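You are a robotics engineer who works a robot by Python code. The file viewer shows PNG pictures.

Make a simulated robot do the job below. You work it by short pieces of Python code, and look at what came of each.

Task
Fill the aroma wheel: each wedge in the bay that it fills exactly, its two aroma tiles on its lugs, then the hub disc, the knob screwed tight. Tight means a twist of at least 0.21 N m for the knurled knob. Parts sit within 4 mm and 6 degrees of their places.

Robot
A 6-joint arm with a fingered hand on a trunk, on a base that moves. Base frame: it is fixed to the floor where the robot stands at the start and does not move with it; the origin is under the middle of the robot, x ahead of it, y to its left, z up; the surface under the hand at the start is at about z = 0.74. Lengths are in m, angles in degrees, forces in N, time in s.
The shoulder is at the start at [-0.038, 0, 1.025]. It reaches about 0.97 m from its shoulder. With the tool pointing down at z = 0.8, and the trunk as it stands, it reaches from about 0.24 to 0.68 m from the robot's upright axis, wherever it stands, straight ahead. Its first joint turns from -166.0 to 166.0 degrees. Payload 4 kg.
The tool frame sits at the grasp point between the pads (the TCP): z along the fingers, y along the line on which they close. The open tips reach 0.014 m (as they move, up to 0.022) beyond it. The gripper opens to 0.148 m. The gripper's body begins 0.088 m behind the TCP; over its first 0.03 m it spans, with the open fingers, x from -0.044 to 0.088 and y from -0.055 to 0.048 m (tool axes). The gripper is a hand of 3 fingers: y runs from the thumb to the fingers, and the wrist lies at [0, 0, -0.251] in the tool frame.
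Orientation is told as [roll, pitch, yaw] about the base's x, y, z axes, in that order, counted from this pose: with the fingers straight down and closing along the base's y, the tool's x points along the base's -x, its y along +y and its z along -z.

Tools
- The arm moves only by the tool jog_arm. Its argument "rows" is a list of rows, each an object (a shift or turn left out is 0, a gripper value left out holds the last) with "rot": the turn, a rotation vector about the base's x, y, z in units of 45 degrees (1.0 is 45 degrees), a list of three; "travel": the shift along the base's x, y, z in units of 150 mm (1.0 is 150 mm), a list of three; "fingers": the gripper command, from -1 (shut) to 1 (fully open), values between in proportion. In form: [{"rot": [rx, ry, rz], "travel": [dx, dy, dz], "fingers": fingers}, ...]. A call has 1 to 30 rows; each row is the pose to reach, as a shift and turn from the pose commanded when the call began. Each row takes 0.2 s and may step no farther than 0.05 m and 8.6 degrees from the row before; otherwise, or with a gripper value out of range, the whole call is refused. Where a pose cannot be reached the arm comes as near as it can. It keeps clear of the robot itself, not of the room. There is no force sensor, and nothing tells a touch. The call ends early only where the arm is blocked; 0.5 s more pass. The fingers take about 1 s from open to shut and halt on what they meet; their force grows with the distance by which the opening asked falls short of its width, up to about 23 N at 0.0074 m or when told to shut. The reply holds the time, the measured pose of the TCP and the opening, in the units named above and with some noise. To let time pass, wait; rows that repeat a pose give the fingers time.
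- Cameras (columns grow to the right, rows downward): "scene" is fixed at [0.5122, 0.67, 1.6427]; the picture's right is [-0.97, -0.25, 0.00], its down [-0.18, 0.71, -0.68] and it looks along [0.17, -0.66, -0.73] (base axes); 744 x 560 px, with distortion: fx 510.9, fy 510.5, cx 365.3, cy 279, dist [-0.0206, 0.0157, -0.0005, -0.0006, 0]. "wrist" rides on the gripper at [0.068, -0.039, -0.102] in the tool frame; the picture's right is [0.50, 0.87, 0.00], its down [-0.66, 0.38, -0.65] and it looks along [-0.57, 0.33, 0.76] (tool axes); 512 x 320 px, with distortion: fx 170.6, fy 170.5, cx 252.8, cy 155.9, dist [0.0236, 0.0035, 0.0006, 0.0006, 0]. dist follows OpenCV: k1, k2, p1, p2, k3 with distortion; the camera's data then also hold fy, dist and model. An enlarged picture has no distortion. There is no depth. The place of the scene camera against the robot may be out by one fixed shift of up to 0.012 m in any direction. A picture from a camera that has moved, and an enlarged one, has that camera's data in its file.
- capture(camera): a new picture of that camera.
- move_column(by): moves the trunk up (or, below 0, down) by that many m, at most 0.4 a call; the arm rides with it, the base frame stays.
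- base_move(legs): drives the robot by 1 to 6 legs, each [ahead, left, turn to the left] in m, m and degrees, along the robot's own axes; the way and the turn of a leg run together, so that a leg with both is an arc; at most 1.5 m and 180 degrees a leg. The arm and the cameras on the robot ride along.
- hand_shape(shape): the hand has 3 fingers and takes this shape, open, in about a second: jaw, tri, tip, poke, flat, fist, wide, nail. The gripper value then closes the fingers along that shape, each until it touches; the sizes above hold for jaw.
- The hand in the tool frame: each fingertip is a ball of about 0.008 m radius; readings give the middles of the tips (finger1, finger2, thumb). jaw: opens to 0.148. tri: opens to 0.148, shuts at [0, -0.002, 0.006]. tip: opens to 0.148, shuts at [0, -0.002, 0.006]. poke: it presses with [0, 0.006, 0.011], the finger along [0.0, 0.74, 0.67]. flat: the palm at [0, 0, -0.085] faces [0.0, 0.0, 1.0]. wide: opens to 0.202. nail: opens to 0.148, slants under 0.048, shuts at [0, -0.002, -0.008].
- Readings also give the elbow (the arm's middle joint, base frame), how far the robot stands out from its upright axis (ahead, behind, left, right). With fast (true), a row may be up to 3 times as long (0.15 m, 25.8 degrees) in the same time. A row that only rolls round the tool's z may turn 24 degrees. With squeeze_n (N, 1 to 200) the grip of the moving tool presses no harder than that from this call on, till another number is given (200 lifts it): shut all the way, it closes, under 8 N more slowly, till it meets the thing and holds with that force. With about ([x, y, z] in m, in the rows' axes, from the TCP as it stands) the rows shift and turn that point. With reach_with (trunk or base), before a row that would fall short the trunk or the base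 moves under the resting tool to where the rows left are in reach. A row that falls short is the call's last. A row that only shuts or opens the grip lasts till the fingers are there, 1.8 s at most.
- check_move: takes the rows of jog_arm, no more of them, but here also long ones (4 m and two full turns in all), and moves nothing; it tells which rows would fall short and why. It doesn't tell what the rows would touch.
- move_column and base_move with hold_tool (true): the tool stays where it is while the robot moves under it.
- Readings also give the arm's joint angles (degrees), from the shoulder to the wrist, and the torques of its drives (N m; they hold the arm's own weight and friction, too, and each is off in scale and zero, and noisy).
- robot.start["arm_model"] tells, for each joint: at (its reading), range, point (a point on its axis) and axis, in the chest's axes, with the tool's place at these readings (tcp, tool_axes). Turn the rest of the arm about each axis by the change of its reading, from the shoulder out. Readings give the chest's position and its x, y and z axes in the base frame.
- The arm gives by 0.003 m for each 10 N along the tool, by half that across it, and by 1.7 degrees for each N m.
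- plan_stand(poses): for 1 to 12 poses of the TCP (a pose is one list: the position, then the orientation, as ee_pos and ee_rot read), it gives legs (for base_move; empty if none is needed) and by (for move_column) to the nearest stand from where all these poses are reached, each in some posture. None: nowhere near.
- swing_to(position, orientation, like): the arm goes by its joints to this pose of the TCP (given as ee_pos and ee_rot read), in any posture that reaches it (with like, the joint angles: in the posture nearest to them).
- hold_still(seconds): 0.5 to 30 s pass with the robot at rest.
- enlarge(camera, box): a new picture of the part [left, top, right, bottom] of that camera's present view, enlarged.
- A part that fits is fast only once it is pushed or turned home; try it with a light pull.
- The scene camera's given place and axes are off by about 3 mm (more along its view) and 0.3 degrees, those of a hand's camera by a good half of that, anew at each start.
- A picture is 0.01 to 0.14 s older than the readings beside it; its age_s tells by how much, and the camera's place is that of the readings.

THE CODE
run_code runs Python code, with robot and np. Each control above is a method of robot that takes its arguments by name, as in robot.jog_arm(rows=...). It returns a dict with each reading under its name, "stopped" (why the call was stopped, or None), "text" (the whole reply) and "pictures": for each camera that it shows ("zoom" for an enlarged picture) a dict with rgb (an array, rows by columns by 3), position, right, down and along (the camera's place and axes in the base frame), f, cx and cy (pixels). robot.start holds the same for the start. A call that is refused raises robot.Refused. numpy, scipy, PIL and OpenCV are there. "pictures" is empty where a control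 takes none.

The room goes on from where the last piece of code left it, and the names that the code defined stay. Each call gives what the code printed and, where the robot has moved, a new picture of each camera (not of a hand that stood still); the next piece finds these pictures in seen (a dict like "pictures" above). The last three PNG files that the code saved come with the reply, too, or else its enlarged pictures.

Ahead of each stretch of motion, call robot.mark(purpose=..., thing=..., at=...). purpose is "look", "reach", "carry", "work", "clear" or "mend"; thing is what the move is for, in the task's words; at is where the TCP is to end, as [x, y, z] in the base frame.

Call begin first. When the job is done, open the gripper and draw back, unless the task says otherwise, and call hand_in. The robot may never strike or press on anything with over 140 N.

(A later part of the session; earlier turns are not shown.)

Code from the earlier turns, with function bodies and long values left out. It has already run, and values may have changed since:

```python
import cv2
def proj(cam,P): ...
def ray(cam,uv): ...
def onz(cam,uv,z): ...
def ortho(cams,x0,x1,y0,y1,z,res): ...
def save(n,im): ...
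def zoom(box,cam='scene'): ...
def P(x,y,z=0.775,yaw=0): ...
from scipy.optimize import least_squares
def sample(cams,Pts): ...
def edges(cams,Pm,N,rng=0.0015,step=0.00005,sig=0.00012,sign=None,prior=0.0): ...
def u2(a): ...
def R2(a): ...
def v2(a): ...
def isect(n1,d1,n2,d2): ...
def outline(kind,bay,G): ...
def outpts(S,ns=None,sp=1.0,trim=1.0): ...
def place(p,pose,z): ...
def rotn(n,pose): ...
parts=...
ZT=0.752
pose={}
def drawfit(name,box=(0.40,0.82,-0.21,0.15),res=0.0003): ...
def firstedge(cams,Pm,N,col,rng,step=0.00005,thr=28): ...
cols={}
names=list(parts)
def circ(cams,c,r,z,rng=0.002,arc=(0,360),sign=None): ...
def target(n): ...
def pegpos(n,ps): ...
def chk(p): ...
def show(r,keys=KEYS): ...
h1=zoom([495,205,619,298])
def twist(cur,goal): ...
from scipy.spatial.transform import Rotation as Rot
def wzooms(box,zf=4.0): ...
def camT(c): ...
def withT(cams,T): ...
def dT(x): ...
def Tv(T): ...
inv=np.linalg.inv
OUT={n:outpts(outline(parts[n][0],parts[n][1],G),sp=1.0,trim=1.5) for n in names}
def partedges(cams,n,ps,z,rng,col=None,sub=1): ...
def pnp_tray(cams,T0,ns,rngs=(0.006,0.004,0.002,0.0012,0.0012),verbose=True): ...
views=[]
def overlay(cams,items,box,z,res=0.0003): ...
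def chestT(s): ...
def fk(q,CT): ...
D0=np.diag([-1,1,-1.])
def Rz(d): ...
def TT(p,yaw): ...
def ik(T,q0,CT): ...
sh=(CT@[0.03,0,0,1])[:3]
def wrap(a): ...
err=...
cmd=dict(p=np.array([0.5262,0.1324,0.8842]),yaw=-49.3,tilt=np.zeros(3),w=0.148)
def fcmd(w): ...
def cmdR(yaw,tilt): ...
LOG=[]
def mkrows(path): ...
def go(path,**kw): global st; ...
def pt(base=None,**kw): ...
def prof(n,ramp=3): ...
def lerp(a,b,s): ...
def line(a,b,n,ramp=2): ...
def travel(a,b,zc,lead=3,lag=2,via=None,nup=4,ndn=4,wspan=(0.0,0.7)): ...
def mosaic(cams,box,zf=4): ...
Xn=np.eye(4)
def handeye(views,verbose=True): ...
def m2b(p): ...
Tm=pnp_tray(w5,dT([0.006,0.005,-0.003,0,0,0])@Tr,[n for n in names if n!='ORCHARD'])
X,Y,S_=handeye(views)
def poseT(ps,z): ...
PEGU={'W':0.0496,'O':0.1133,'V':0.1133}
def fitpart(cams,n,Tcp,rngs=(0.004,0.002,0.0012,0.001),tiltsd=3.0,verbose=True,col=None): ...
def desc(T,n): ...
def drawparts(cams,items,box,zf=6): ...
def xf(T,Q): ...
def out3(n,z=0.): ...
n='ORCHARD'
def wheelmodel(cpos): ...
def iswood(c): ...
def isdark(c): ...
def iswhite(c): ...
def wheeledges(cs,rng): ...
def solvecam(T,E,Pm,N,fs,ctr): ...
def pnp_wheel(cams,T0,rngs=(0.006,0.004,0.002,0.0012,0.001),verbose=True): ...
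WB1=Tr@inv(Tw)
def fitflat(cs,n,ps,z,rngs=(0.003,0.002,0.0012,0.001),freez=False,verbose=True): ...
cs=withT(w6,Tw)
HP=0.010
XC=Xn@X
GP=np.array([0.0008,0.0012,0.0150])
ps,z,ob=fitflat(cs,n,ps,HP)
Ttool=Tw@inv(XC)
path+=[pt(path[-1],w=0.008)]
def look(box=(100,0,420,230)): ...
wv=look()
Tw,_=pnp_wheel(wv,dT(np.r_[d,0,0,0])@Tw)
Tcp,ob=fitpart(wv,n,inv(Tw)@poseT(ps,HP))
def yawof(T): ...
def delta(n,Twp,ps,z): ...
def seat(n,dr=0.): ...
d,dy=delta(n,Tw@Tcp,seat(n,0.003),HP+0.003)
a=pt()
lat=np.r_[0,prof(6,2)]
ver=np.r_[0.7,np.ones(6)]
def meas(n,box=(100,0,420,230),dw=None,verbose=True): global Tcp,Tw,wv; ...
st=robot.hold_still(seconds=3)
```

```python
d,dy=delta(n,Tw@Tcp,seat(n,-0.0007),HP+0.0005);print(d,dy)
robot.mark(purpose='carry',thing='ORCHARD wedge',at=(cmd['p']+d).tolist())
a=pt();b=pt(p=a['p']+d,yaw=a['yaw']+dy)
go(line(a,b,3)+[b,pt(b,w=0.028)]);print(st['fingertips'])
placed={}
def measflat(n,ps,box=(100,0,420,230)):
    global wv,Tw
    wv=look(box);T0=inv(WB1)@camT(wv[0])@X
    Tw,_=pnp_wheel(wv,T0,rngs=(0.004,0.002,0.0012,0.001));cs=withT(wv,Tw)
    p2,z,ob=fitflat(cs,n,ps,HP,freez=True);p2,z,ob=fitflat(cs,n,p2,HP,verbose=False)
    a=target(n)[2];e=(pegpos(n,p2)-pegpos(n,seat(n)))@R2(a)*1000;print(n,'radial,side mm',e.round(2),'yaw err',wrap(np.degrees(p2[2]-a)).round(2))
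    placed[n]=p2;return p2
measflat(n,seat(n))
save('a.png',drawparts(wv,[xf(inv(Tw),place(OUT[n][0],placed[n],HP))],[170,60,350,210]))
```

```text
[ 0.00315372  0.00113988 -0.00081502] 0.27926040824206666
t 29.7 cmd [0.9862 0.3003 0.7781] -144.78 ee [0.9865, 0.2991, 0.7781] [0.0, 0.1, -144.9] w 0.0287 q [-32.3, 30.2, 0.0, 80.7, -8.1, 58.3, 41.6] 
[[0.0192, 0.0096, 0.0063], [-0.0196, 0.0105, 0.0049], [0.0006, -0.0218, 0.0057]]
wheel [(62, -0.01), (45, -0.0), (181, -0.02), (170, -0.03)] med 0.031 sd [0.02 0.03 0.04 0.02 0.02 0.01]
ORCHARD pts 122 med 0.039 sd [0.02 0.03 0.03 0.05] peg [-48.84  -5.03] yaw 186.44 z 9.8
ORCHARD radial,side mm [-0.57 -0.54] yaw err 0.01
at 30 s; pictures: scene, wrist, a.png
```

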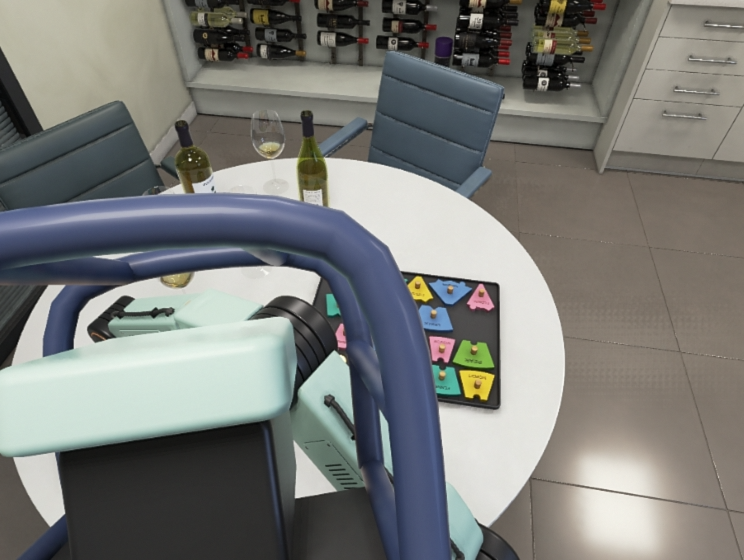

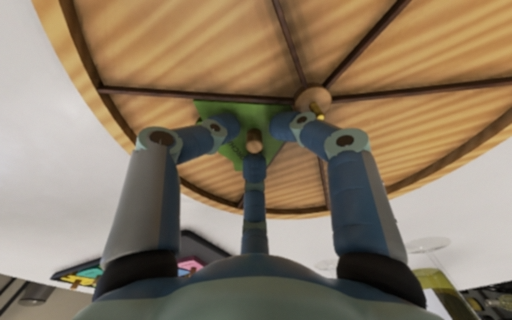

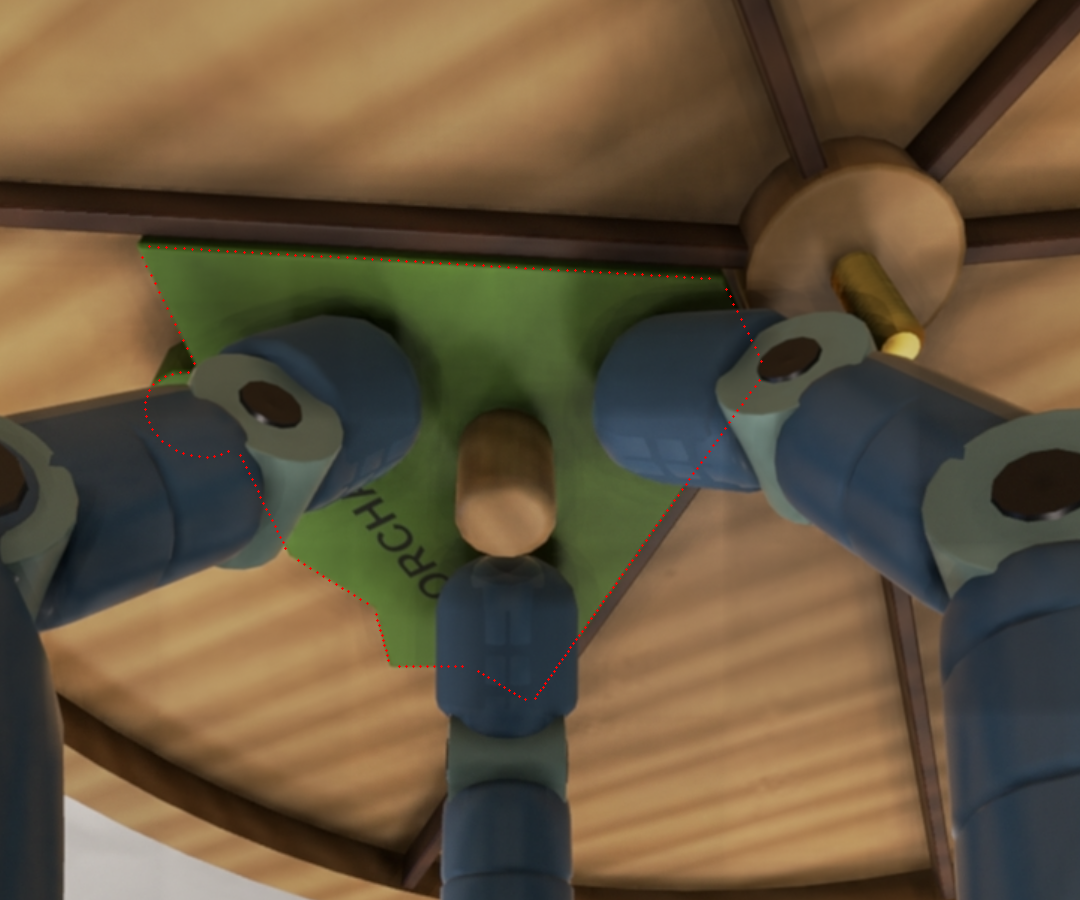

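```python
OFF={'tray':[],'wheel':[]}
def noteoff(which,Tcam):
    Tt=Tcam@inv(XC);o=cmd['p']-Tt[:3,3];M=Tt[:3,:3]@D0
    OFF[which].append((cmd['p'].copy(),cmd['yaw'],o,wrap(cmd['yaw']-yawof(M))));print(which,'offset',(o*1000).round(1),'yaw',OFF[which][-1][3].round(2),'tilt',np.degrees([-M[1,2],M[0,2]]).round(2))
noteoff('wheel',Tw)
OFF['tray'].append((np.array([0.4539,-0.0614,0.7703]),-55.,np.array([0.4539,-0.0614,0.7703])-(views[-1][1]@inv(XC))[:3,3],0.1));print(OFF['tray'])
def getoff(which,p=None):
    o=OFF[which][-4:];return np.mean([a[2] for a in o],0),np.mean([a[3] for a in o])
ontray=[m for m in names if m!='ORCHARD']
def predcam(which):
    o,dy=getoff(which);return TT(cmd['p']-o,cmd['yaw']-dy)@XC
def to_pick(n,yaw,via=None,zc=0.812):
    o,_=getoff('tray');p=np.r_[pegpos(n,pose[n]),ZT]+o-Rz(yaw)@D0@GP
    robot.mark(purpose='reach',thing=n+(' wedge' if parts[n][0]=='W' else ' tile'),at=p.tolist())
    b=pt(p=p+[0,0,0.024],yaw=yaw,w=0.028)
    go(travel(pt(),b,zc,lead=2,lag=1,via=via,nup=4,ndn=4));return meas_tray(n)
def meas_tray(n,box=(100,0,420,230)):
    global wv,Tm
    wv=look(box);Tm=pnp_tray(wv,predcam('tray'),ontray,rngs=(0.004,0.002,0.0012,0.0012));views.append((camT(wv[0]),Tm));noteoff('tray',Tm)
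    ps,z,ob=fitflat(withT(wv,Tm),n,pose[n],ZT);print('moved from map',((pegpos(n,ps)-pegpos(n,pose[n]))*1000).round(2),np.degrees(ps[2]-pose[n][2]).round(2))
    d=np.r_[pegpos(n,ps),ZT]-xf(Tm@inv(XC),GP);print('to grasp',(d*1000).round(1));return d
n='MINERAL';d=to_pick(n,-175.)
```

```text
wheel offset [1035.3  305.   753.2] yaw -0.02 tilt [ 0.12 -0.08]
[(array([ 0.4539, -0.0614,  0.7703]), -55.0, array([-0.00431118, -0.00570965,  0.00308916]), 0.1)]
t 34.1 cmd [ 0.515  -0.1445  0.7941] -175.0 ee [0.5161, -0.1453, 0.796] [-0.2, -0.1, -174.7] w 0.0282 q [35.0, 38.0, 0.0, 63.4, 7.9, 68.2, -1.9] 
n 244 med 0.052
tray offset [-4.4 -6.4  1. ] yaw -0.4 tilt [0.24 0.17]
MINERAL pts 137 med 0.073 sd [0.02 0.02 0.03 0.  ] peg [ 520.34 -139.87] yaw -85.1 z 752.0
moved from map [0.08 0.09] -0.01
to grasp [  0.   -0.7 -26.1]
at 34 s; pictures: scene, wrist, 371_zoom.png, 372_zoom.png, 373_zoom.png
```

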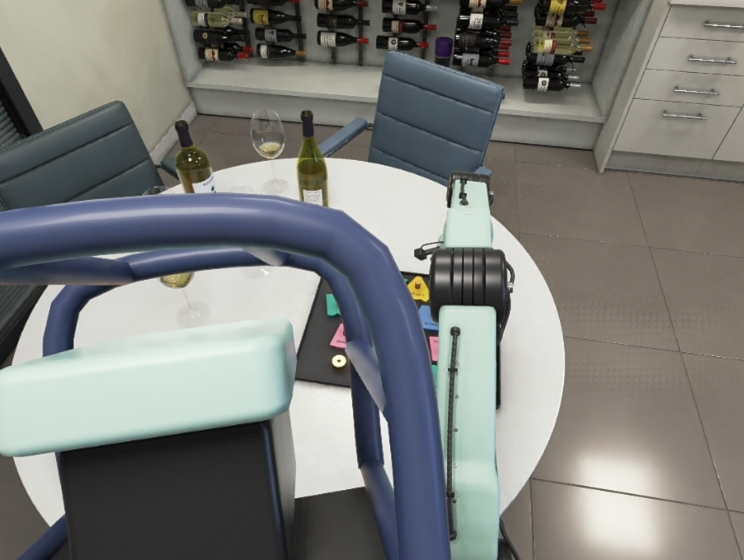

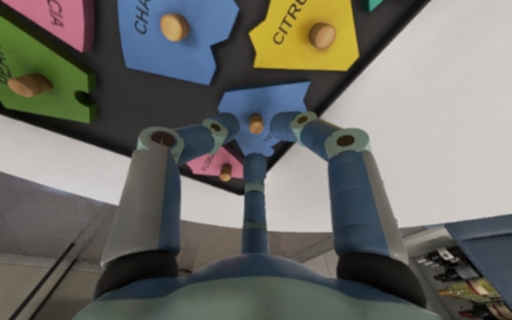

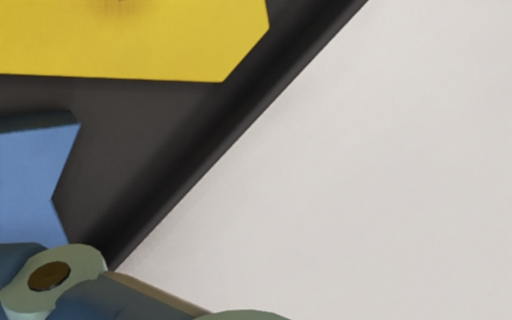

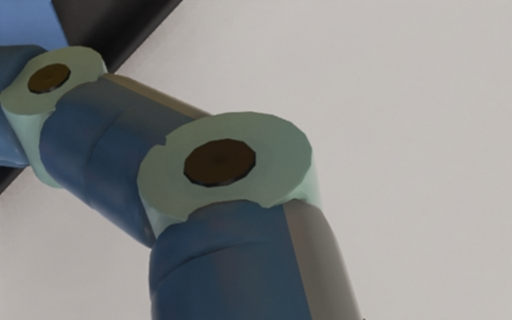

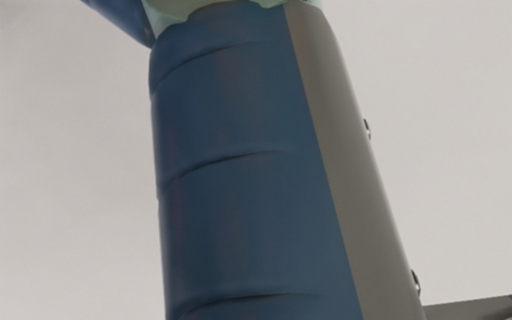

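```python
GP[2]=0.0155
def downpath(d,dy=0.,n=5):
    a=pt();lat=np.r_[0.55,0.9,np.ones(n-2)]
    return [pt(p=a['p']+d*[l,l,v],yaw=a['yaw']+dy*l) for l,v in zip(lat,prof(n,2))]
def pic(items,box=(175,65,345,195),zf=4): save('a.png',drawparts(wv,items,list(box),zf))
d[2]+=0.0005
Tcp=inv(dT(np.r_[d,0,0,0])@Tm)@poseT(pose[n],ZT-0.000)
path=downpath(d);path+=[pt(path[-1],w=0.008)]
go(path)
robot.mark(purpose='carry',thing='MINERAL wedge',at=[1.062,0.264,0.778])
a=pt();go(line(a,pt(p=a['p']+[0,0,0.045]),5));print(st['fingertips'])
ontray.remove(n)
wv=look((170,50,350,210));Tcp,ob=fitpart(wv,n,Tcp);print('tool',desc(XC@Tcp,n));pic([xf(Tcp,out3(n))])
```

```text
t 35.9 cmd [ 0.5151 -0.1452  0.7685] -175.0 ee [0.5157, -0.1457, 0.7704] [-0.2, -0.1, -174.7] w 0.0117 q [34.7, 39.7, 0.0, 64.6, 8.0, 65.3, -2.0] 
t 37.4 cmd [ 0.5151 -0.1452  0.8135] -175.0 ee [0.5141, -0.1444, 0.813] [-0.1, -0.1, -174.7] w 0.0081 q [35.4, 37.0, 0.0, 62.3, 7.9, 70.3, -2.0] 
[[0.0084, 0.004, 0.0034], [-0.0074, 0.004, 0.0052], [0.0004, -0.0106, 0.0051]]
Traceback (most recent call last):
  File "code38", line 13, in <module>
    wv=look((170,50,350,210));Tcp,ob=fitpart(wv,n,Tcp);print('tool',desc(XC@Tcp,n));pic([xf(Tcp,out3(n))])
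                                     ~~~~~~~^^^^^^^^^^
  File "code27", line 17, in fitpart
    sd=np.sqrt(np.diag(inv(r.jac.T@r.jac)))*0.1
                       ~~~^^^^^^^^^^^^^^^
numpy.linalg.LinAlgError: Singular matrix
at 37 s; pictures: scene, wrist, 380_zoom.png, 381_zoom.png, 382_zoom.png
```

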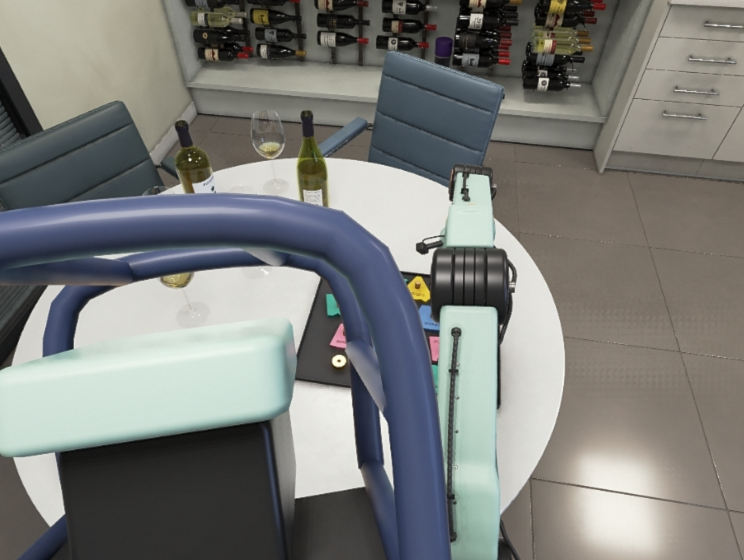

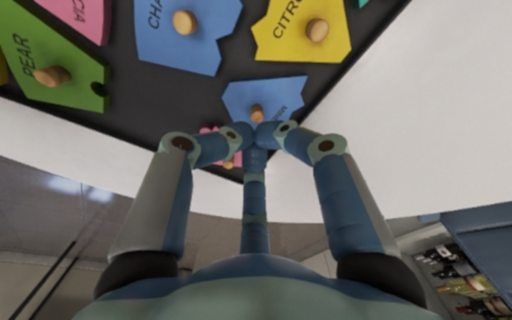

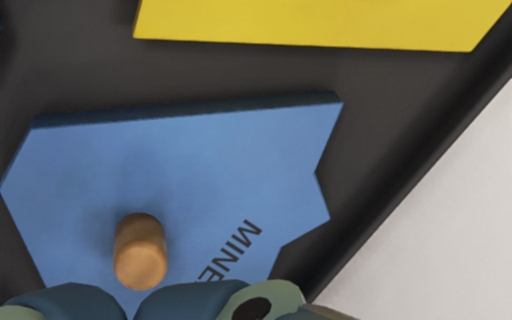

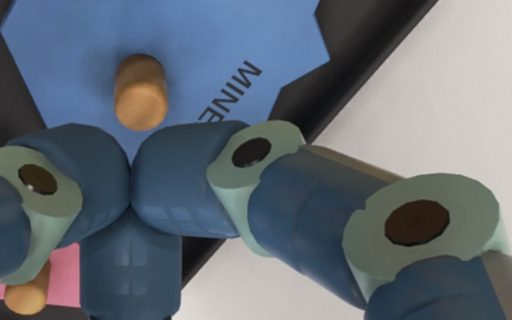

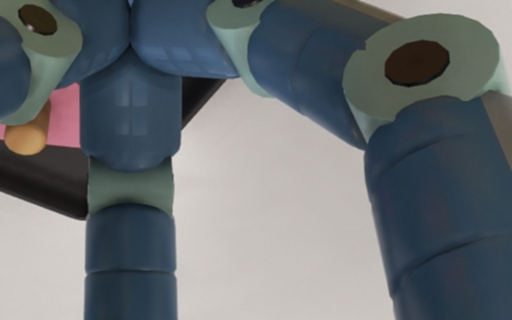

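```python
ontray.append(n)
wv=look();Tm=pnp_tray(wv,predcam('tray'),[m for m in ontray if m!=n],rngs=(0.004,0.002,0.0012,0.0012));noteoff('tray',Tm)
ps,z,ob=fitflat(withT(wv,Tm),n,pose[n],ZT,rngs=(0.005,0.003,0.002,0.001));print('moved',((pegpos(n,ps)-pegpos(n,pose[n]))*1000).round(2),np.degrees(ps[2]-pose[n][2]).round(2))
pose[n]=ps
for c,s in LOG[-8:]: print(s['time'],round(c['w'],4),s['grip_width'],s['fingertips'],s['joint torques'])
z6=wzooms([200,100,310,180],6);im,_=mosaic(z6,[200,100,310,180],9);save('a.png',np.clip(im*1.5,0,255).astype(np.uint8))
save('b.png',cv2.resize(h1['rgb'][250:560,80:330],None,fx=3,fy=3,interpolation=cv2.INTER_CUBIC))
```

```text
n 197 med 0.034
tray offset [-2.6 -7.2  2.4] yaw -0.36 tilt [0.36 0.3 ]
MINERAL pts 142 med 0.03 sd [0.02 0.02 0.02 0.  ] peg [ 519.67 -139.76] yaw -87.29 z 752.0
moved [-0.59  0.2 ] -2.2
15.4 0.0 0.0088 [[0.0106, 0.0058, 0.0051], [-0.0104, 0.0058, 0.0065], [-0.0004, -0.0106, 0.0054]] [3.35, -19.74, 0.41, -5.96, -0.07, 0.04, -0.08]
20.3 0.0 0.0 [[0.0057, 0.0046, 0.0056], [-0.0055, 0.0044, 0.0054], [0.0004, -0.0062, 0.0051]] [-1.62, -21.43, 0.39, -6.16, 0.04, -0.01, -0.07]
23.1 0.008 0.0126 [[0.0101, 0.0063, 0.0055], [-0.0111, 0.0056, 0.0054], [-0.0001, -0.0123, 0.0052]] [-1.57, -20.51, 0.3, -5.77, 0.01, 0.03, -0.11]
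24.9 0.008 0.0117 [[0.0101, 0.0063, 0.0055], [-0.0111, 0.0056, 0.0054], [-0.0001, -0.0123, 0.0052]] [-2.39, -21.14, 0.14, -5.99, -0.05, -0.02, -0.09]
29.7 0.028 0.0287 [[0.0192, 0.0096, 0.0063], [-0.0196, 0.0105, 0.0049], [0.0006, -0.0218, 0.0057]] [-1.99, -21.24, 0.62, -6.14, -0.03, 0.04, -0.07]
34.1 0.028 0.0282 [[0.0184, 0.0111, 0.0062], [-0.0196, 0.0105, 0.0049], [0.0006, -0.0218, 0.0057]] [3.29, -23.99, 0.22, -6.33, -0.11, -0.02, -0.07]
35.9 0.008 0.0117 [[0.0136, 0.0071, 0.0061], [-0.0119, 0.0072, 0.0062], [0.0004, -0.0141, 0.006]] [2.72, -21.68, 0.42, -5.76, 0.07, 0.02, -0.07]
37.4 0.008 0.0081 [[0.0084, 0.004, 0.0034], [-0.0074, 0.004, 0.0052], [0.0004, -0.0106, 0.0051]] [3.45, -22.74, 0.23, -6.65, -0.04, 0.15, -0.05]
at 37 s; pictures: a.png, b.png
```

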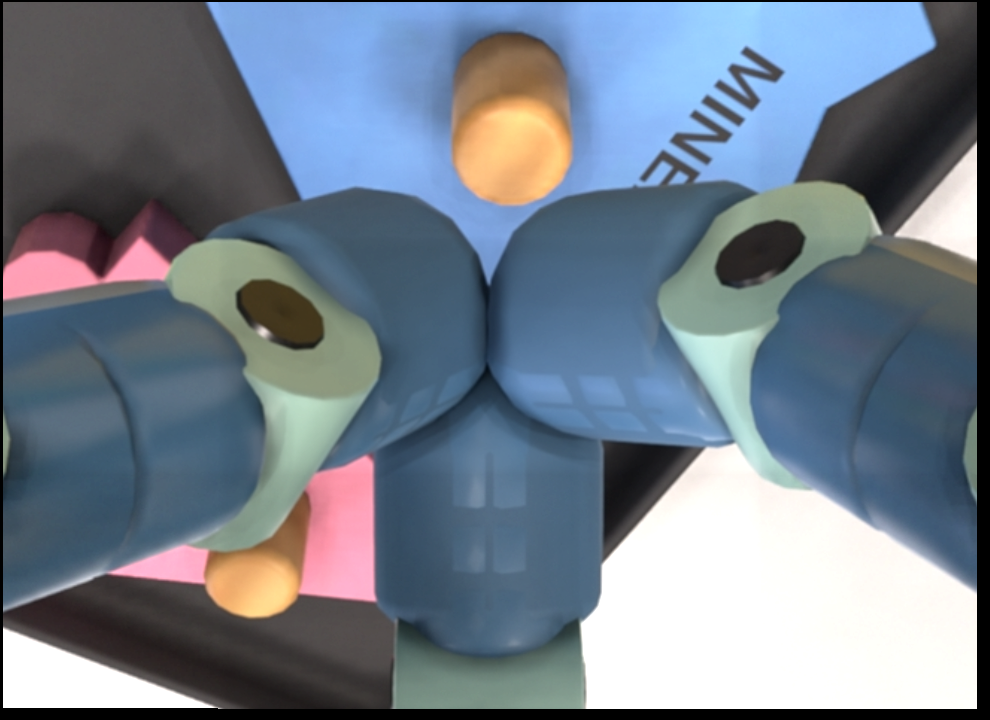

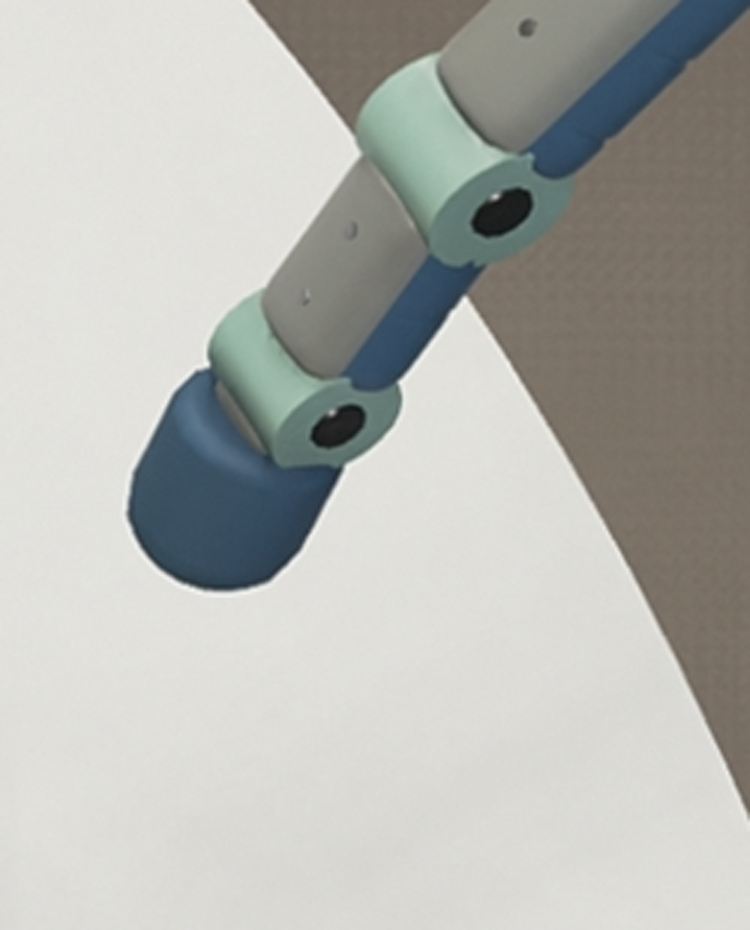

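```python
GP[:]=[0.0005,0.0008,0.0138]
d=np.r_[pegpos(n,pose[n]),ZT]-xf(Tm@inv(XC),GP);print(d)
robot.mark(purpose='mend',thing='MINERAL wedge',at=(cmd['p']+d).tolist())
Tcp=inv(dT(np.r_[d,0,0,0])@Tm)@poseT(pose[n],ZT)
a=pt();path=[pt(p=a['p']+d*[min(1,2*v),min(1,2*v),v],w=0.028) for v in prof(7,3)]
go(path)
def meas_hand(n,tag=''):
    global wv,Tm,Tcp
    wv=look();Tm=pnp_tray(wv,predcam('tray'),[m for m in ontray if m!=n],rngs=(0.004,0.002,0.0012,0.0012),verbose=False)
    Tcp,ob=fitpart(wv,n,Tcp,verbose=False);print(tag,'tool z',((Tm@inv(XC))[2,3]-ZT).round(4),'map',desc(Tm@Tcp,n),'| tool',desc(XC@Tcp,n),len(ob[0]))
    return mosaic(wv,[215,105,295,175],6)[0]
ims=[meas_hand(n,'open')]
b=pt(w=0.007);go([b,b,b,b]);print(st['fingertips'])
ims.append(meas_hand(n,'shut'))
save('a.png',np.clip(np.hstack(ims)*1.3,0,255).astype(np.uint8))
```

```text
[ 0.00146797 -0.00107274 -0.04528668]
t 39.0 cmd [ 0.5165 -0.1463  0.7682] -175.0 ee [0.5168, -0.1478, 0.769] [-0.1, -0.1, -174.7] w 0.0279 q [34.7, 39.9, 0.0, 64.3, 8.1, 65.3, -2.0] 
open tool z 0.0149 map (array([ 0.5198, -0.1396,  0.7524]), 'yaw', np.float64(-87.4), 'tilt', array([-0.04,  0.08])) | tool (array([ 0.0005, -0.0005,  0.0144]), 'yaw', np.float64(92.85), 'tilt', array([ 0.16, -0.03])) 144
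t 40.4 cmd [ 0.5165 -0.1463  0.7682] -175.0 ee [0.5165, -0.1465, 0.7677] [-0.1, -0.1, -174.7] w 0.0161 q [34.7, 39.9, 0.0, 64.4, 8.0, 65.2, -2.0] 
[[0.0094, 0.0046, 0.0041], [-0.0092, 0.0053, 0.0035], [-0.0004, -0.0133, 0.0045]]
shut tool z 0.0135 map (array([ 0.5204, -0.1384,  0.7524]), 'yaw', np.float64(-90.48), 'tilt', array([0.  , 0.11])) | tool (array([ 0.0013, -0.0014,  0.0131]), 'yaw', np.float64(95.89), 'tilt', array([ 0.18, -0.04])) 168
at 40 s; pictures: scene, wrist, a.png
```

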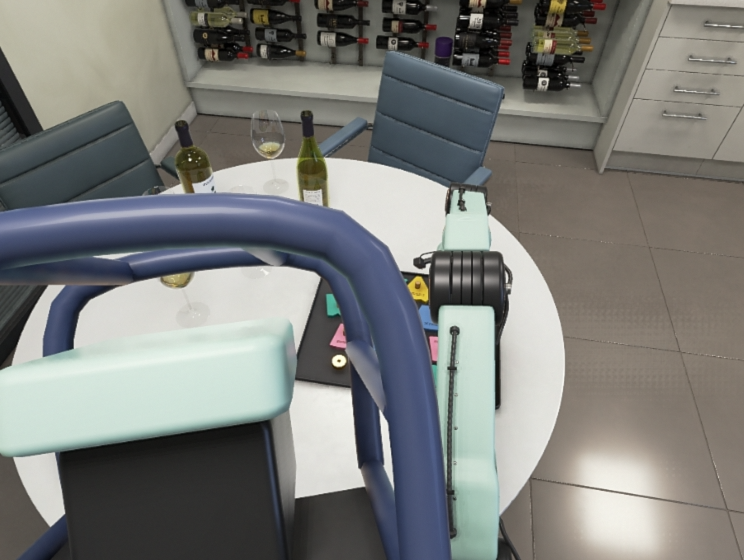

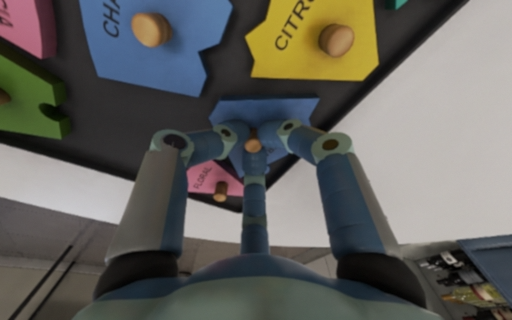

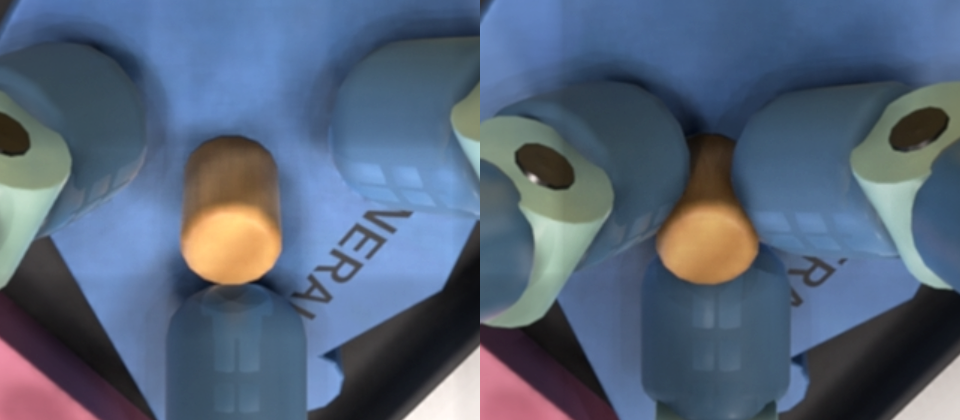

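```python
a=pt();go(line(a,pt(p=a['p']+[0,0,0.006]),4));print(st['fingertips'])
ims=[ims[-1],meas_hand(n,'up6')]
save('a.png',np.clip(np.hstack(ims)*1.3,0,255).astype(np.uint8))
```

```text
t 41.4 cmd [ 0.5165 -0.1463  0.7742] -175.0 ee [0.5158, -0.1463, 0.7742] [-0.1, -0.1, -174.7] w 0.0161 q [34.7, 39.5, 0.0, 64.2, 8.0, 65.9, -1.9] 
[[0.0094, 0.0046, 0.0041], [-0.0092, 0.0053, 0.0035], [-0.0004, -0.0133, 0.0045]]
up6 tool z 0.0197 map (array([ 0.5214, -0.1381,  0.7586]), 'yaw', np.float64(-90.32), 'tilt', array([ 0.04, -0.29])) | tool (array([ 0.0014, -0.0014,  0.0131]), 'yaw', np.float64(95.73), 'tilt', array([ 0.19, -0.44])) 163
at 41 s; pictures: scene, wrist, a.png
```

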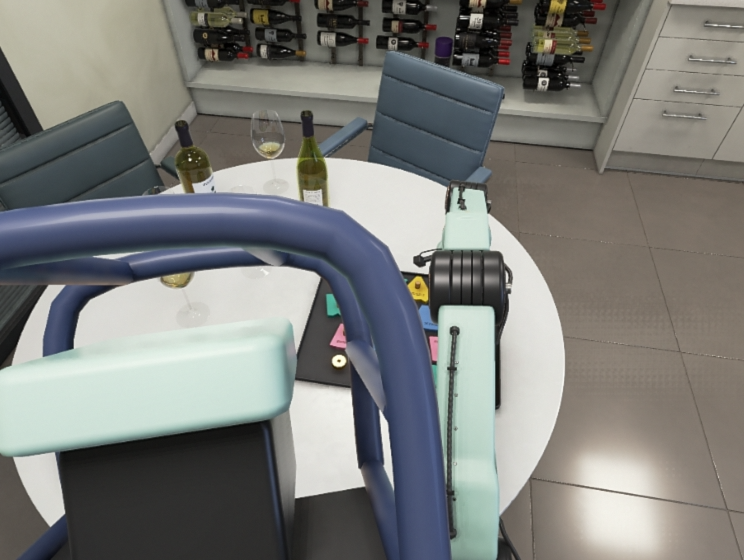

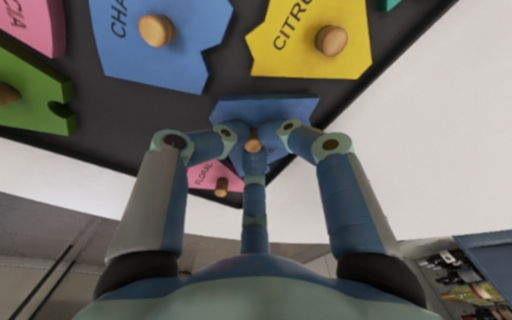

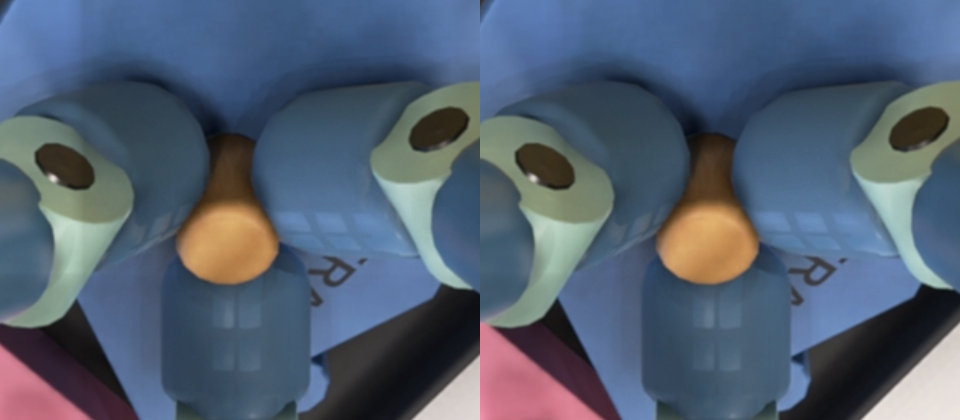

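```python
robot.mark(purpose='carry',thing='MINERAL wedge',at=[1.062,0.264,0.778])
a=pt();go(line(a,pt(p=a['p']+[0,0,0.036]),6,3));print(st['fingertips'])
ims=[ims[-1],meas_hand(n,'up42')]
save('a.png',np.clip(np.hstack(ims)*1.3,0,255).astype(np.uint8))
```

```text
t 42.9 cmd [ 0.5165 -0.1463  0.8102] -175.0 ee [0.5168, -0.1463, 0.8104] [-0.1, -0.1, -174.7] w 0.0159 q [35.1, 37.5, 0.0, 61.8, 7.8, 70.2, -1.7] 
[[0.0094, 0.0046, 0.0041], [-0.0092, 0.0053, 0.0035], [-0.0004, -0.0133, 0.0045]]
up42 tool z 0.056 map (array([ 0.5205, -0.1386,  0.7943]), 'yaw', np.float64(-90.7), 'tilt', array([0.78, 0.28])) | tool (array([ 0.0005, -0.0007,  0.0137]), 'yaw', np.float64(96.08), 'tilt', array([-0.55, -0.02])) 129
at 43 s; pictures: scene, wrist, a.png
```

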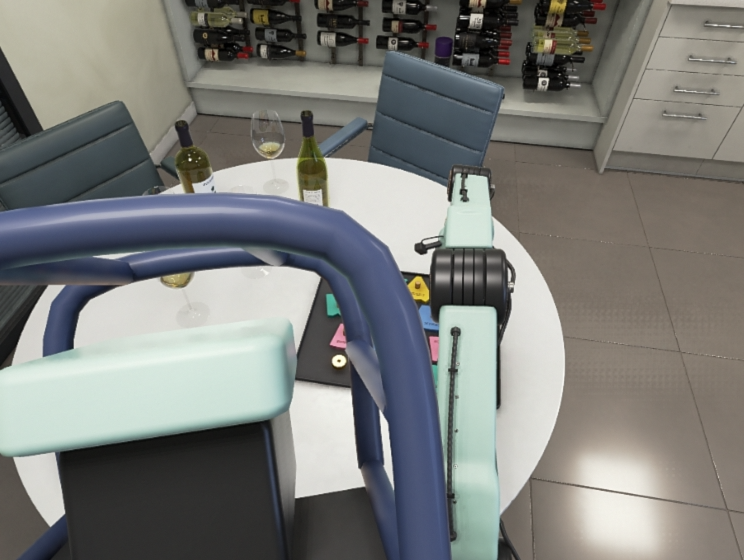

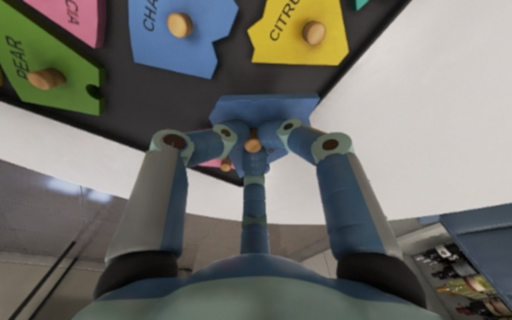

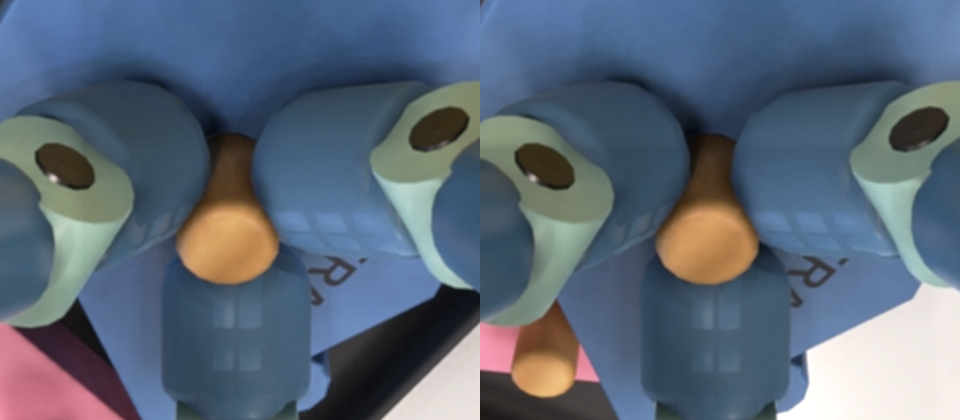

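```python
def refit(cams,n,Tcp,rngs=(0.003,0.002,0.0012,0.001)):
    ps,z,ob=fitflat(withT(cams,inv(Tcp)),n,np.zeros(3),0.,rngs=rngs,verbose=False)
    E,Pm,N=ob;r=((E-Pm)*N).sum(1)*1000
    print(n,'in-hand change mm',((pegpos(n,ps)-[PEGU[parts[n][0]],0])*1000).round(2),'deg',np.degrees(ps[2]).round(2),'pts',len(E),'med',np.median(abs(r)).round(3),'p80',np.percentile(abs(r),80).round(3))
    return Tcp@poseT(ps,0.)
M=Rot.from_euler('x',0.15,degrees=True).as_matrix()@Rz(95.8)@np.diag([1,-1,-1.]);Tt=np.eye(4);Tt[:3,:3]=M;Tt[:3,3]=np.array([0.001,-0.001,0.0135])-M@[0.0496,0,0]
Tcp=refit(wv,n,inv(XC)@Tt);print(desc(XC@Tcp,n))
GLASS=np.array([[1.074,0.062],[0.988,-0.116]])
def glassgap(path):
    g=9
    for a in path:
        cam=a['p'][:2]+0.09*v2(np.radians(a['yaw']+210))
        g=min(g,(np.linalg.norm(GLASS-cam,axis=1)-0.03-0.05).min(),(np.linalg.norm(GLASS-a['p'][:2],axis=1)-0.07-0.05).min())
    return g
def hoverpose(n,ps,hz,yawnear=None):
    o,oy=getoff('wheel');Ttool=poseT(ps,HP+hz)@inv(XC@Tcp);y=yawof(Ttool[:3,:3]@D0)+oy
    ref=cmd['yaw'] if yawnear is None else yawnear
    return pt(p=Ttool[:3,3]+o,yaw=ref+wrap(y-ref))
def q7(a): return np.degrees(np.arctan2(a['p'][1]-sh[1],a['p'][0]-sh[0]))-a['yaw']-90
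def carry(n,ps,hz=0.013,via=None,zc=0.822,yawnear=None,lead=3):
    b=hoverpose(n,ps,hz,yawnear);path=travel(pt(),b,zc,lead=lead,lag=3,via=via,nup=lead+1,ndn=5)
    print('rows',len(path),'glass gap',round(glassgap(path),3),'q7',round(q7(b)));assert glassgap(path)>0.025 and abs(q7(b))<160
    robot.mark(purpose='carry',thing=n+(' wedge' if parts[n][0]=='W' else ' tile'),at=(b['p']-[0,0,hz]).tolist())
    go(path)
    if n in ontray: ontray.remove(n)
def meas_wheel(n,box=(70,0,450,230)):
    global wv,Tw,Tcp
    wv=look(box);Tw,_=pnp_wheel(wv,predcam('wheel'),rngs=(0.004,0.002,0.0012,0.001));noteoff('wheel',Tw)
    Tcp=refit(wv,n,Tcp);print('in wheel',desc(Tw@Tcp,n));pic([xf(Tcp,out3(n))])
carry(n,seat(n,0.003),lead=1);meas_wheel(n);print(delta(n,Tw@Tcp,seat(n,0.003),HP))
```

```text
MINERAL in-hand change mm [ 0.21 -0.46] deg -0.13 pts 130 med 0.099 p80 0.226
(array([ 0.0005, -0.0008,  0.0135]), 'yaw', np.float64(95.93), 'tilt', array([-0.15,  0.  ]))
rows 22 glass gap 0.045 q7 31
t 47.8 cmd [1.0644 0.2601 0.7897] -140.71 ee [1.0644, 0.2603, 0.7902] [0.0, -0.2, -140.9] w 0.0163 q [-31.3, 45.5, 0.0, 48.8, -7.1, 74.7, 34.2] 
wheel [(80, -0.0), (69, 0.0), (102, -0.03), (119, -0.03)] med 0.032 sd [0.03 0.02 0.02 0.02 0.01 0.01]
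wheel offset [1034.5  304.3  752.8] yaw 0.06 tilt [-0.07  0.15]
MINERAL in-hand change mm [-0.51  0.49] deg -0.91 pts 148 med 0.09 p80 0.431
in wheel (array([ 0.0298, -0.0425,  0.0234]), 'yaw', np.float64(-57.6), 'tilt', array([0.05, 0.25]))
(array([-0.0008851 , -0.00143664, -0.01342047]), np.float64(0.9849567204389587))
at 48 s; pictures: scene, wrist, a.png
```

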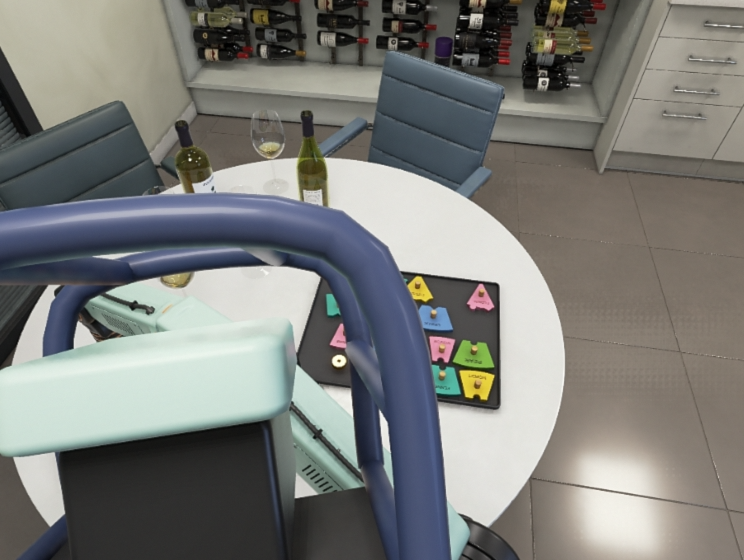

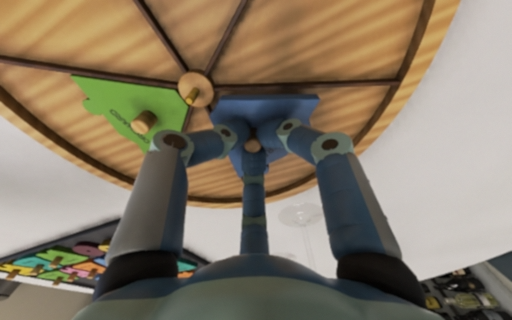

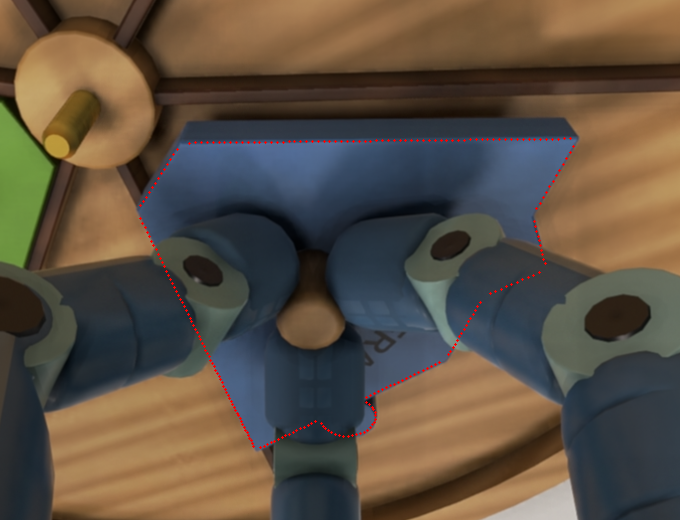

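```python
def mkmask(polys,extra):
    m=np.zeros((320*6,512*6),np.uint8)
    for p in polys: cv2.fillPoly(m,[np.array(p,np.int32)+[170*6,60*6]],1)
    for p in extra: cv2.fillPoly(m,[np.array(p,np.int32)*6],1)
    m[250*6:]=1
    return cv2.dilate(m,np.ones((25,25),np.uint8))>0
MASK={'shut':mkmask([[(495,440),(470,385),(420,352),(370,358),(310,390),(280,400),(275,425),(170,440),(100,435),(0,425),(0,900),(140,900),(150,650),(290,600),(340,600),(390,545),(470,500)],
 [(528,430),(545,375),(600,347),(700,345),(760,350),(785,385),(940,440),(1010,435),(1080,490),(1080,900),(880,900),(870,640),(760,560),(720,555),(690,527),(560,515)],
 [(432,560),(465,420),(550,420),(585,560),(585,660),(572,680),(578,1200),(437,1200),(445,680),(432,660)]],[[(170,128),(148,135),(105,255),(178,255),(190,160)],[(335,132),(353,138),(398,255),(333,255),(313,160)]]),
'open':mkmask([[(420,400),(400,340),(350,312),(290,325),(225,355),(190,375),(170,390),(0,415),(0,900),(65,900),(40,630),(220,570),(270,565),(300,515),(390,470)],
 [(595,400),(610,340),(660,310),(780,310),(850,312),(885,350),(1030,412),(1080,410),(1080,900),(955,900),(945,610),(810,525),(760,493),(640,480)],
 [(436,600),(470,560),(550,560),(580,600),(580,1200),(436,1200)]],[[(160,124),(136,132),(100,255),(178,255),(182,150)],[(345,126),(370,135),(402,255),(333,255),(325,155)]])}
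def free(c,Pts):
    d=Pts-c['position'];z=d@c['along'];u=(252.8+170.6*(d@c['right'])/z)*6;v=(155.9+170.6*(d@c['down'])/z)*6
    ok=(z>0.01)&(u>=0)&(u<3071)&(v>=0)&(v<1919);o=np.zeros(len(Pts),bool)
    o[ok]=~MASK['shut' if cmd['w']<0.02 else 'open'][v[ok].astype(int),u[ok].astype(int)];return o
def chroma(c): c=c+1e-6;return c/np.linalg.norm(c,axis=-1,keepdims=True)
BOTTOM=True
def partedges2(cams,n,ps,z,rng,bottom=True):
    p,nn,_,ids=OUT[n];cp=cams[0]['position'];Pt=place(p,ps,z);N=rotn(nn,ps)
    app=((cp-Pt)*N).sum(1)/(cp[2]-z+HP)*HP      # apparent width of the side face
    kt=(app<0)|(app>max(0.0012,1.1*rng));kb=(app>max(0.0012,1.1*rng))&bottom
    Pb=Pt-[0,0,HP]
    if kb.any():   # lower edge not hidden behind the part's own top
        q=cp+(Pb-cp)*((z-cp[2])/(z-HP-cp[2]));poly=Pt[:,:2].astype(np.float32)*1000
        kb&=np.array([cv2.pointPolygonTest(poly,(float(a*1000),float(b*1000)),True)<-0.8 for a,b in q[:,:2]])
    Pm=np.vstack([Pt[kt],Pb[kb]]);Nn=np.vstack([N[kt],N[kb]]);isb=np.r_[np.zeros(kt.sum(),bool),np.ones(kb.sum(),bool)]
    k=free(cams[0],Pm-Nn*rng)&free(cams[0],Pm+Nn*rng);Pm,Nn,isb=Pm[k],Nn[k],isb[k]
    if len(Pm)<5: return Pm,Pm,Nn,isb
    E,s,ok=edges(cams,Pm,Nn,rng,step=max(0.00005,rng/30),sig=max(0.00013,rng/14),prior=0.7)
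    ins=np.nan_to_num(sample(cams,E-Nn*0.0005))
    ok&=(s>14)&(np.linalg.norm(chroma(ins)-chroma(cols[n]),axis=1)<np.where(isb,0.28,0.19))
    return E[ok],Pm[ok],Nn[ok],isb[ok]
def fit6(cams,n,Tcp,sd=(9,9,9,9,9,9),rngs=(0.002,0.0012,0.0008,0.0008),bottom=True,verbose=True):
    """edge fit of a part in the camera; sd: prior spread in mm and degrees about the start pose, in the part's axes at its peg"""
    ctr=dT([PEGU[parts[n][0]],0,0,0,0,0]);x=np.zeros(6);sc_=np.array([.001,.001,.001,.01745,.01745,.01745])
    TX=lambda x:Tcp@ctr@dT(x*sc_)@inv(ctr)
    for rng in rngs:
        T=inv(TX(x));E,Pm,N,isb=partedges2(withT(cams,T),n,np.zeros(3),0.,rng,bottom);rc=(E-T[:3,3])@T[:3,:3];m=len(E)
        fs=rng*120
        def f(x):
            Tn=inv(TX(x));d=rc@Tn[:3,:3].T;q=Tn[:3,3]+d*((Pm[:,2]-Tn[2,3])/d[:,2])[:,None];r=((q-Pm)*N).sum(1)*1000
            return np.r_[np.sign(r)*fs*np.sqrt(np.log1p((r/fs)**2)),0.25*x/np.array(sd)]
        r=least_squares(f,x);x=r.x
    T=inv(TX(x));d=rc@T[:3,:3].T;q=T[:3,3]+d*((Pm[:,2]-T[2,3])/d[:,2])[:,None];rr=((q-Pm)*N).sum(1)*1000
    s=np.sqrt(np.diag(inv(r.jac.T@r.jac)))*0.25
    if verbose: print(n,'change',x.round(2),'sd',s.round(2),'pts',m,int(isb.sum()),'med',np.median(abs(rr)).round(3),'p80',np.percentile(abs(rr),80).round(2))
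    fit6.last=(q,rr,isb);return TX(x)
T6=fit6(wv,n,Tcp);print(desc(Tw@T6,n),desc(XC@T6,n))
save('a.png',drawparts(wv,[xf(T6,fit6.last[0])],[175,65,345,195],6))
T3=fit6(wv,n,Tcp,sd=(9,9,0.01,0.01,0.01,9));print(desc(Tw@T3,n),desc(XC@T3,n))
```

```text
MINERAL change [ 0.03  0.15  0.38 -0.35 -0.42  0.09] sd [0.12 0.08 0.15 0.29 0.29 0.12] pts 192 66 med 0.054 p80 0.17
(array([ 0.03  , -0.0424,  0.0238]), 'yaw', np.float64(-57.51), 'tilt', array([-0.49,  0.31])) (array([ 0.0012, -0.0012,  0.0131]), 'yaw', np.float64(96.74), 'tilt', array([0.23, 0.39]))
MINERAL change [ 0.03 -0.01  0.   -0.   -0.   -0.09] sd [0.05 0.04 0.01 0.01 0.01 0.06] pts 192 66 med 0.069 p80 0.4
(array([ 0.0298, -0.0425,  0.0234]), 'yaw', np.float64(-57.7), 'tilt', array([0.05, 0.25])) (array([ 0.001 , -0.0013,  0.0135]), 'yaw', np.float64(96.93), 'tilt', array([-0.15,  0.  ]))
at 48 s; pictures: a.png
```

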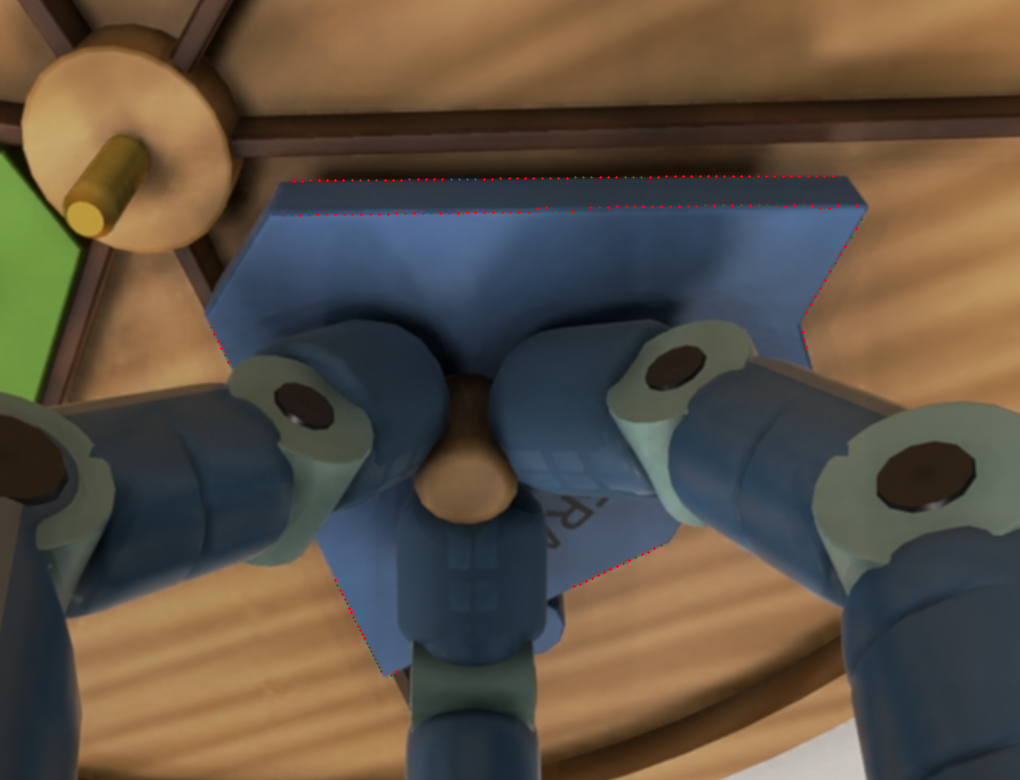

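```python
Tcp=T6
def meas_wheel(n,box=(70,0,450,230),sd=(9,9,0.6,0.8,0.8,9),rngs=(0.003,0.002,0.0012,0.0008,0.0008)):
    global wv,Tw,Tcp
    wv=look(box);Tw,_=pnp_wheel(wv,predcam('wheel'),rngs=(0.004,0.002,0.0012,0.001));noteoff('wheel',Tw)
    Tcp=fit6(wv,n,Tcp,sd=sd,rngs=rngs);print('in wheel',desc(Tw@Tcp,n),'tool',desc(XC@Tcp,n)[0]);pic([xf(Tcp,fit6.last[0])]);err(n,Tw@Tcp)
def err(n,T):
    a=target(n)[2];p=xf(T,np.array([PEGU[parts[n][0]],0,0]));e=(p[:2]-pegpos(n,seat(n)))@R2(a)*1000
    print(n,'radial,side',e.round(2),'height',round((p[2]-HP)*1000,2),'yaw err',wrap(yawof(T)-np.degrees(a)).round(2))
d,dy=delta(n,Tw@Tcp,seat(n,0.002),HP+0.0015);print(d,dy)
go(downpath(d,dy,5));meas_wheel(n)
```

```text
[-0.00158056 -0.0006532  -0.01230045] 0.8877143306224298
t 49.0 cmd [1.0628 0.2595 0.7774] -139.82 ee [1.0633, 0.2601, 0.7782] [-0.1, -0.2, -140.0] w 0.0163 q [-31.1, 45.7, 0.0, 50.5, -7.2, 72.9, 33.4] 
wheel [(75, -0.01), (63, -0.01), (128, -0.01), (101, -0.02)] med 0.034 sd [0.02 0.02 0.02 0.02 0.01 0.01]
wheel offset [1034.8  304.3  752.9] yaw 0.07 tilt [-0.05  0.2 ]
MINERAL change [-0.05  0.08  0.07 -0.23 -0.08  0.13] sd [0.1  0.09 0.15 0.26 0.31 0.11] pts 178 50 med 0.079 p80 0.2
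in wheel (array([ 0.0282, -0.043 ,  0.0114]), 'yaw', np.float64(-56.49), 'tilt', array([-0.67,  0.5 ])) tool [ 0.0013 -0.0013  0.013 ]
MINERAL radial,side [ 1.83 -0.17] height 1.38 yaw err 0.13
at 49 s; pictures: scene, wrist, a.png
```

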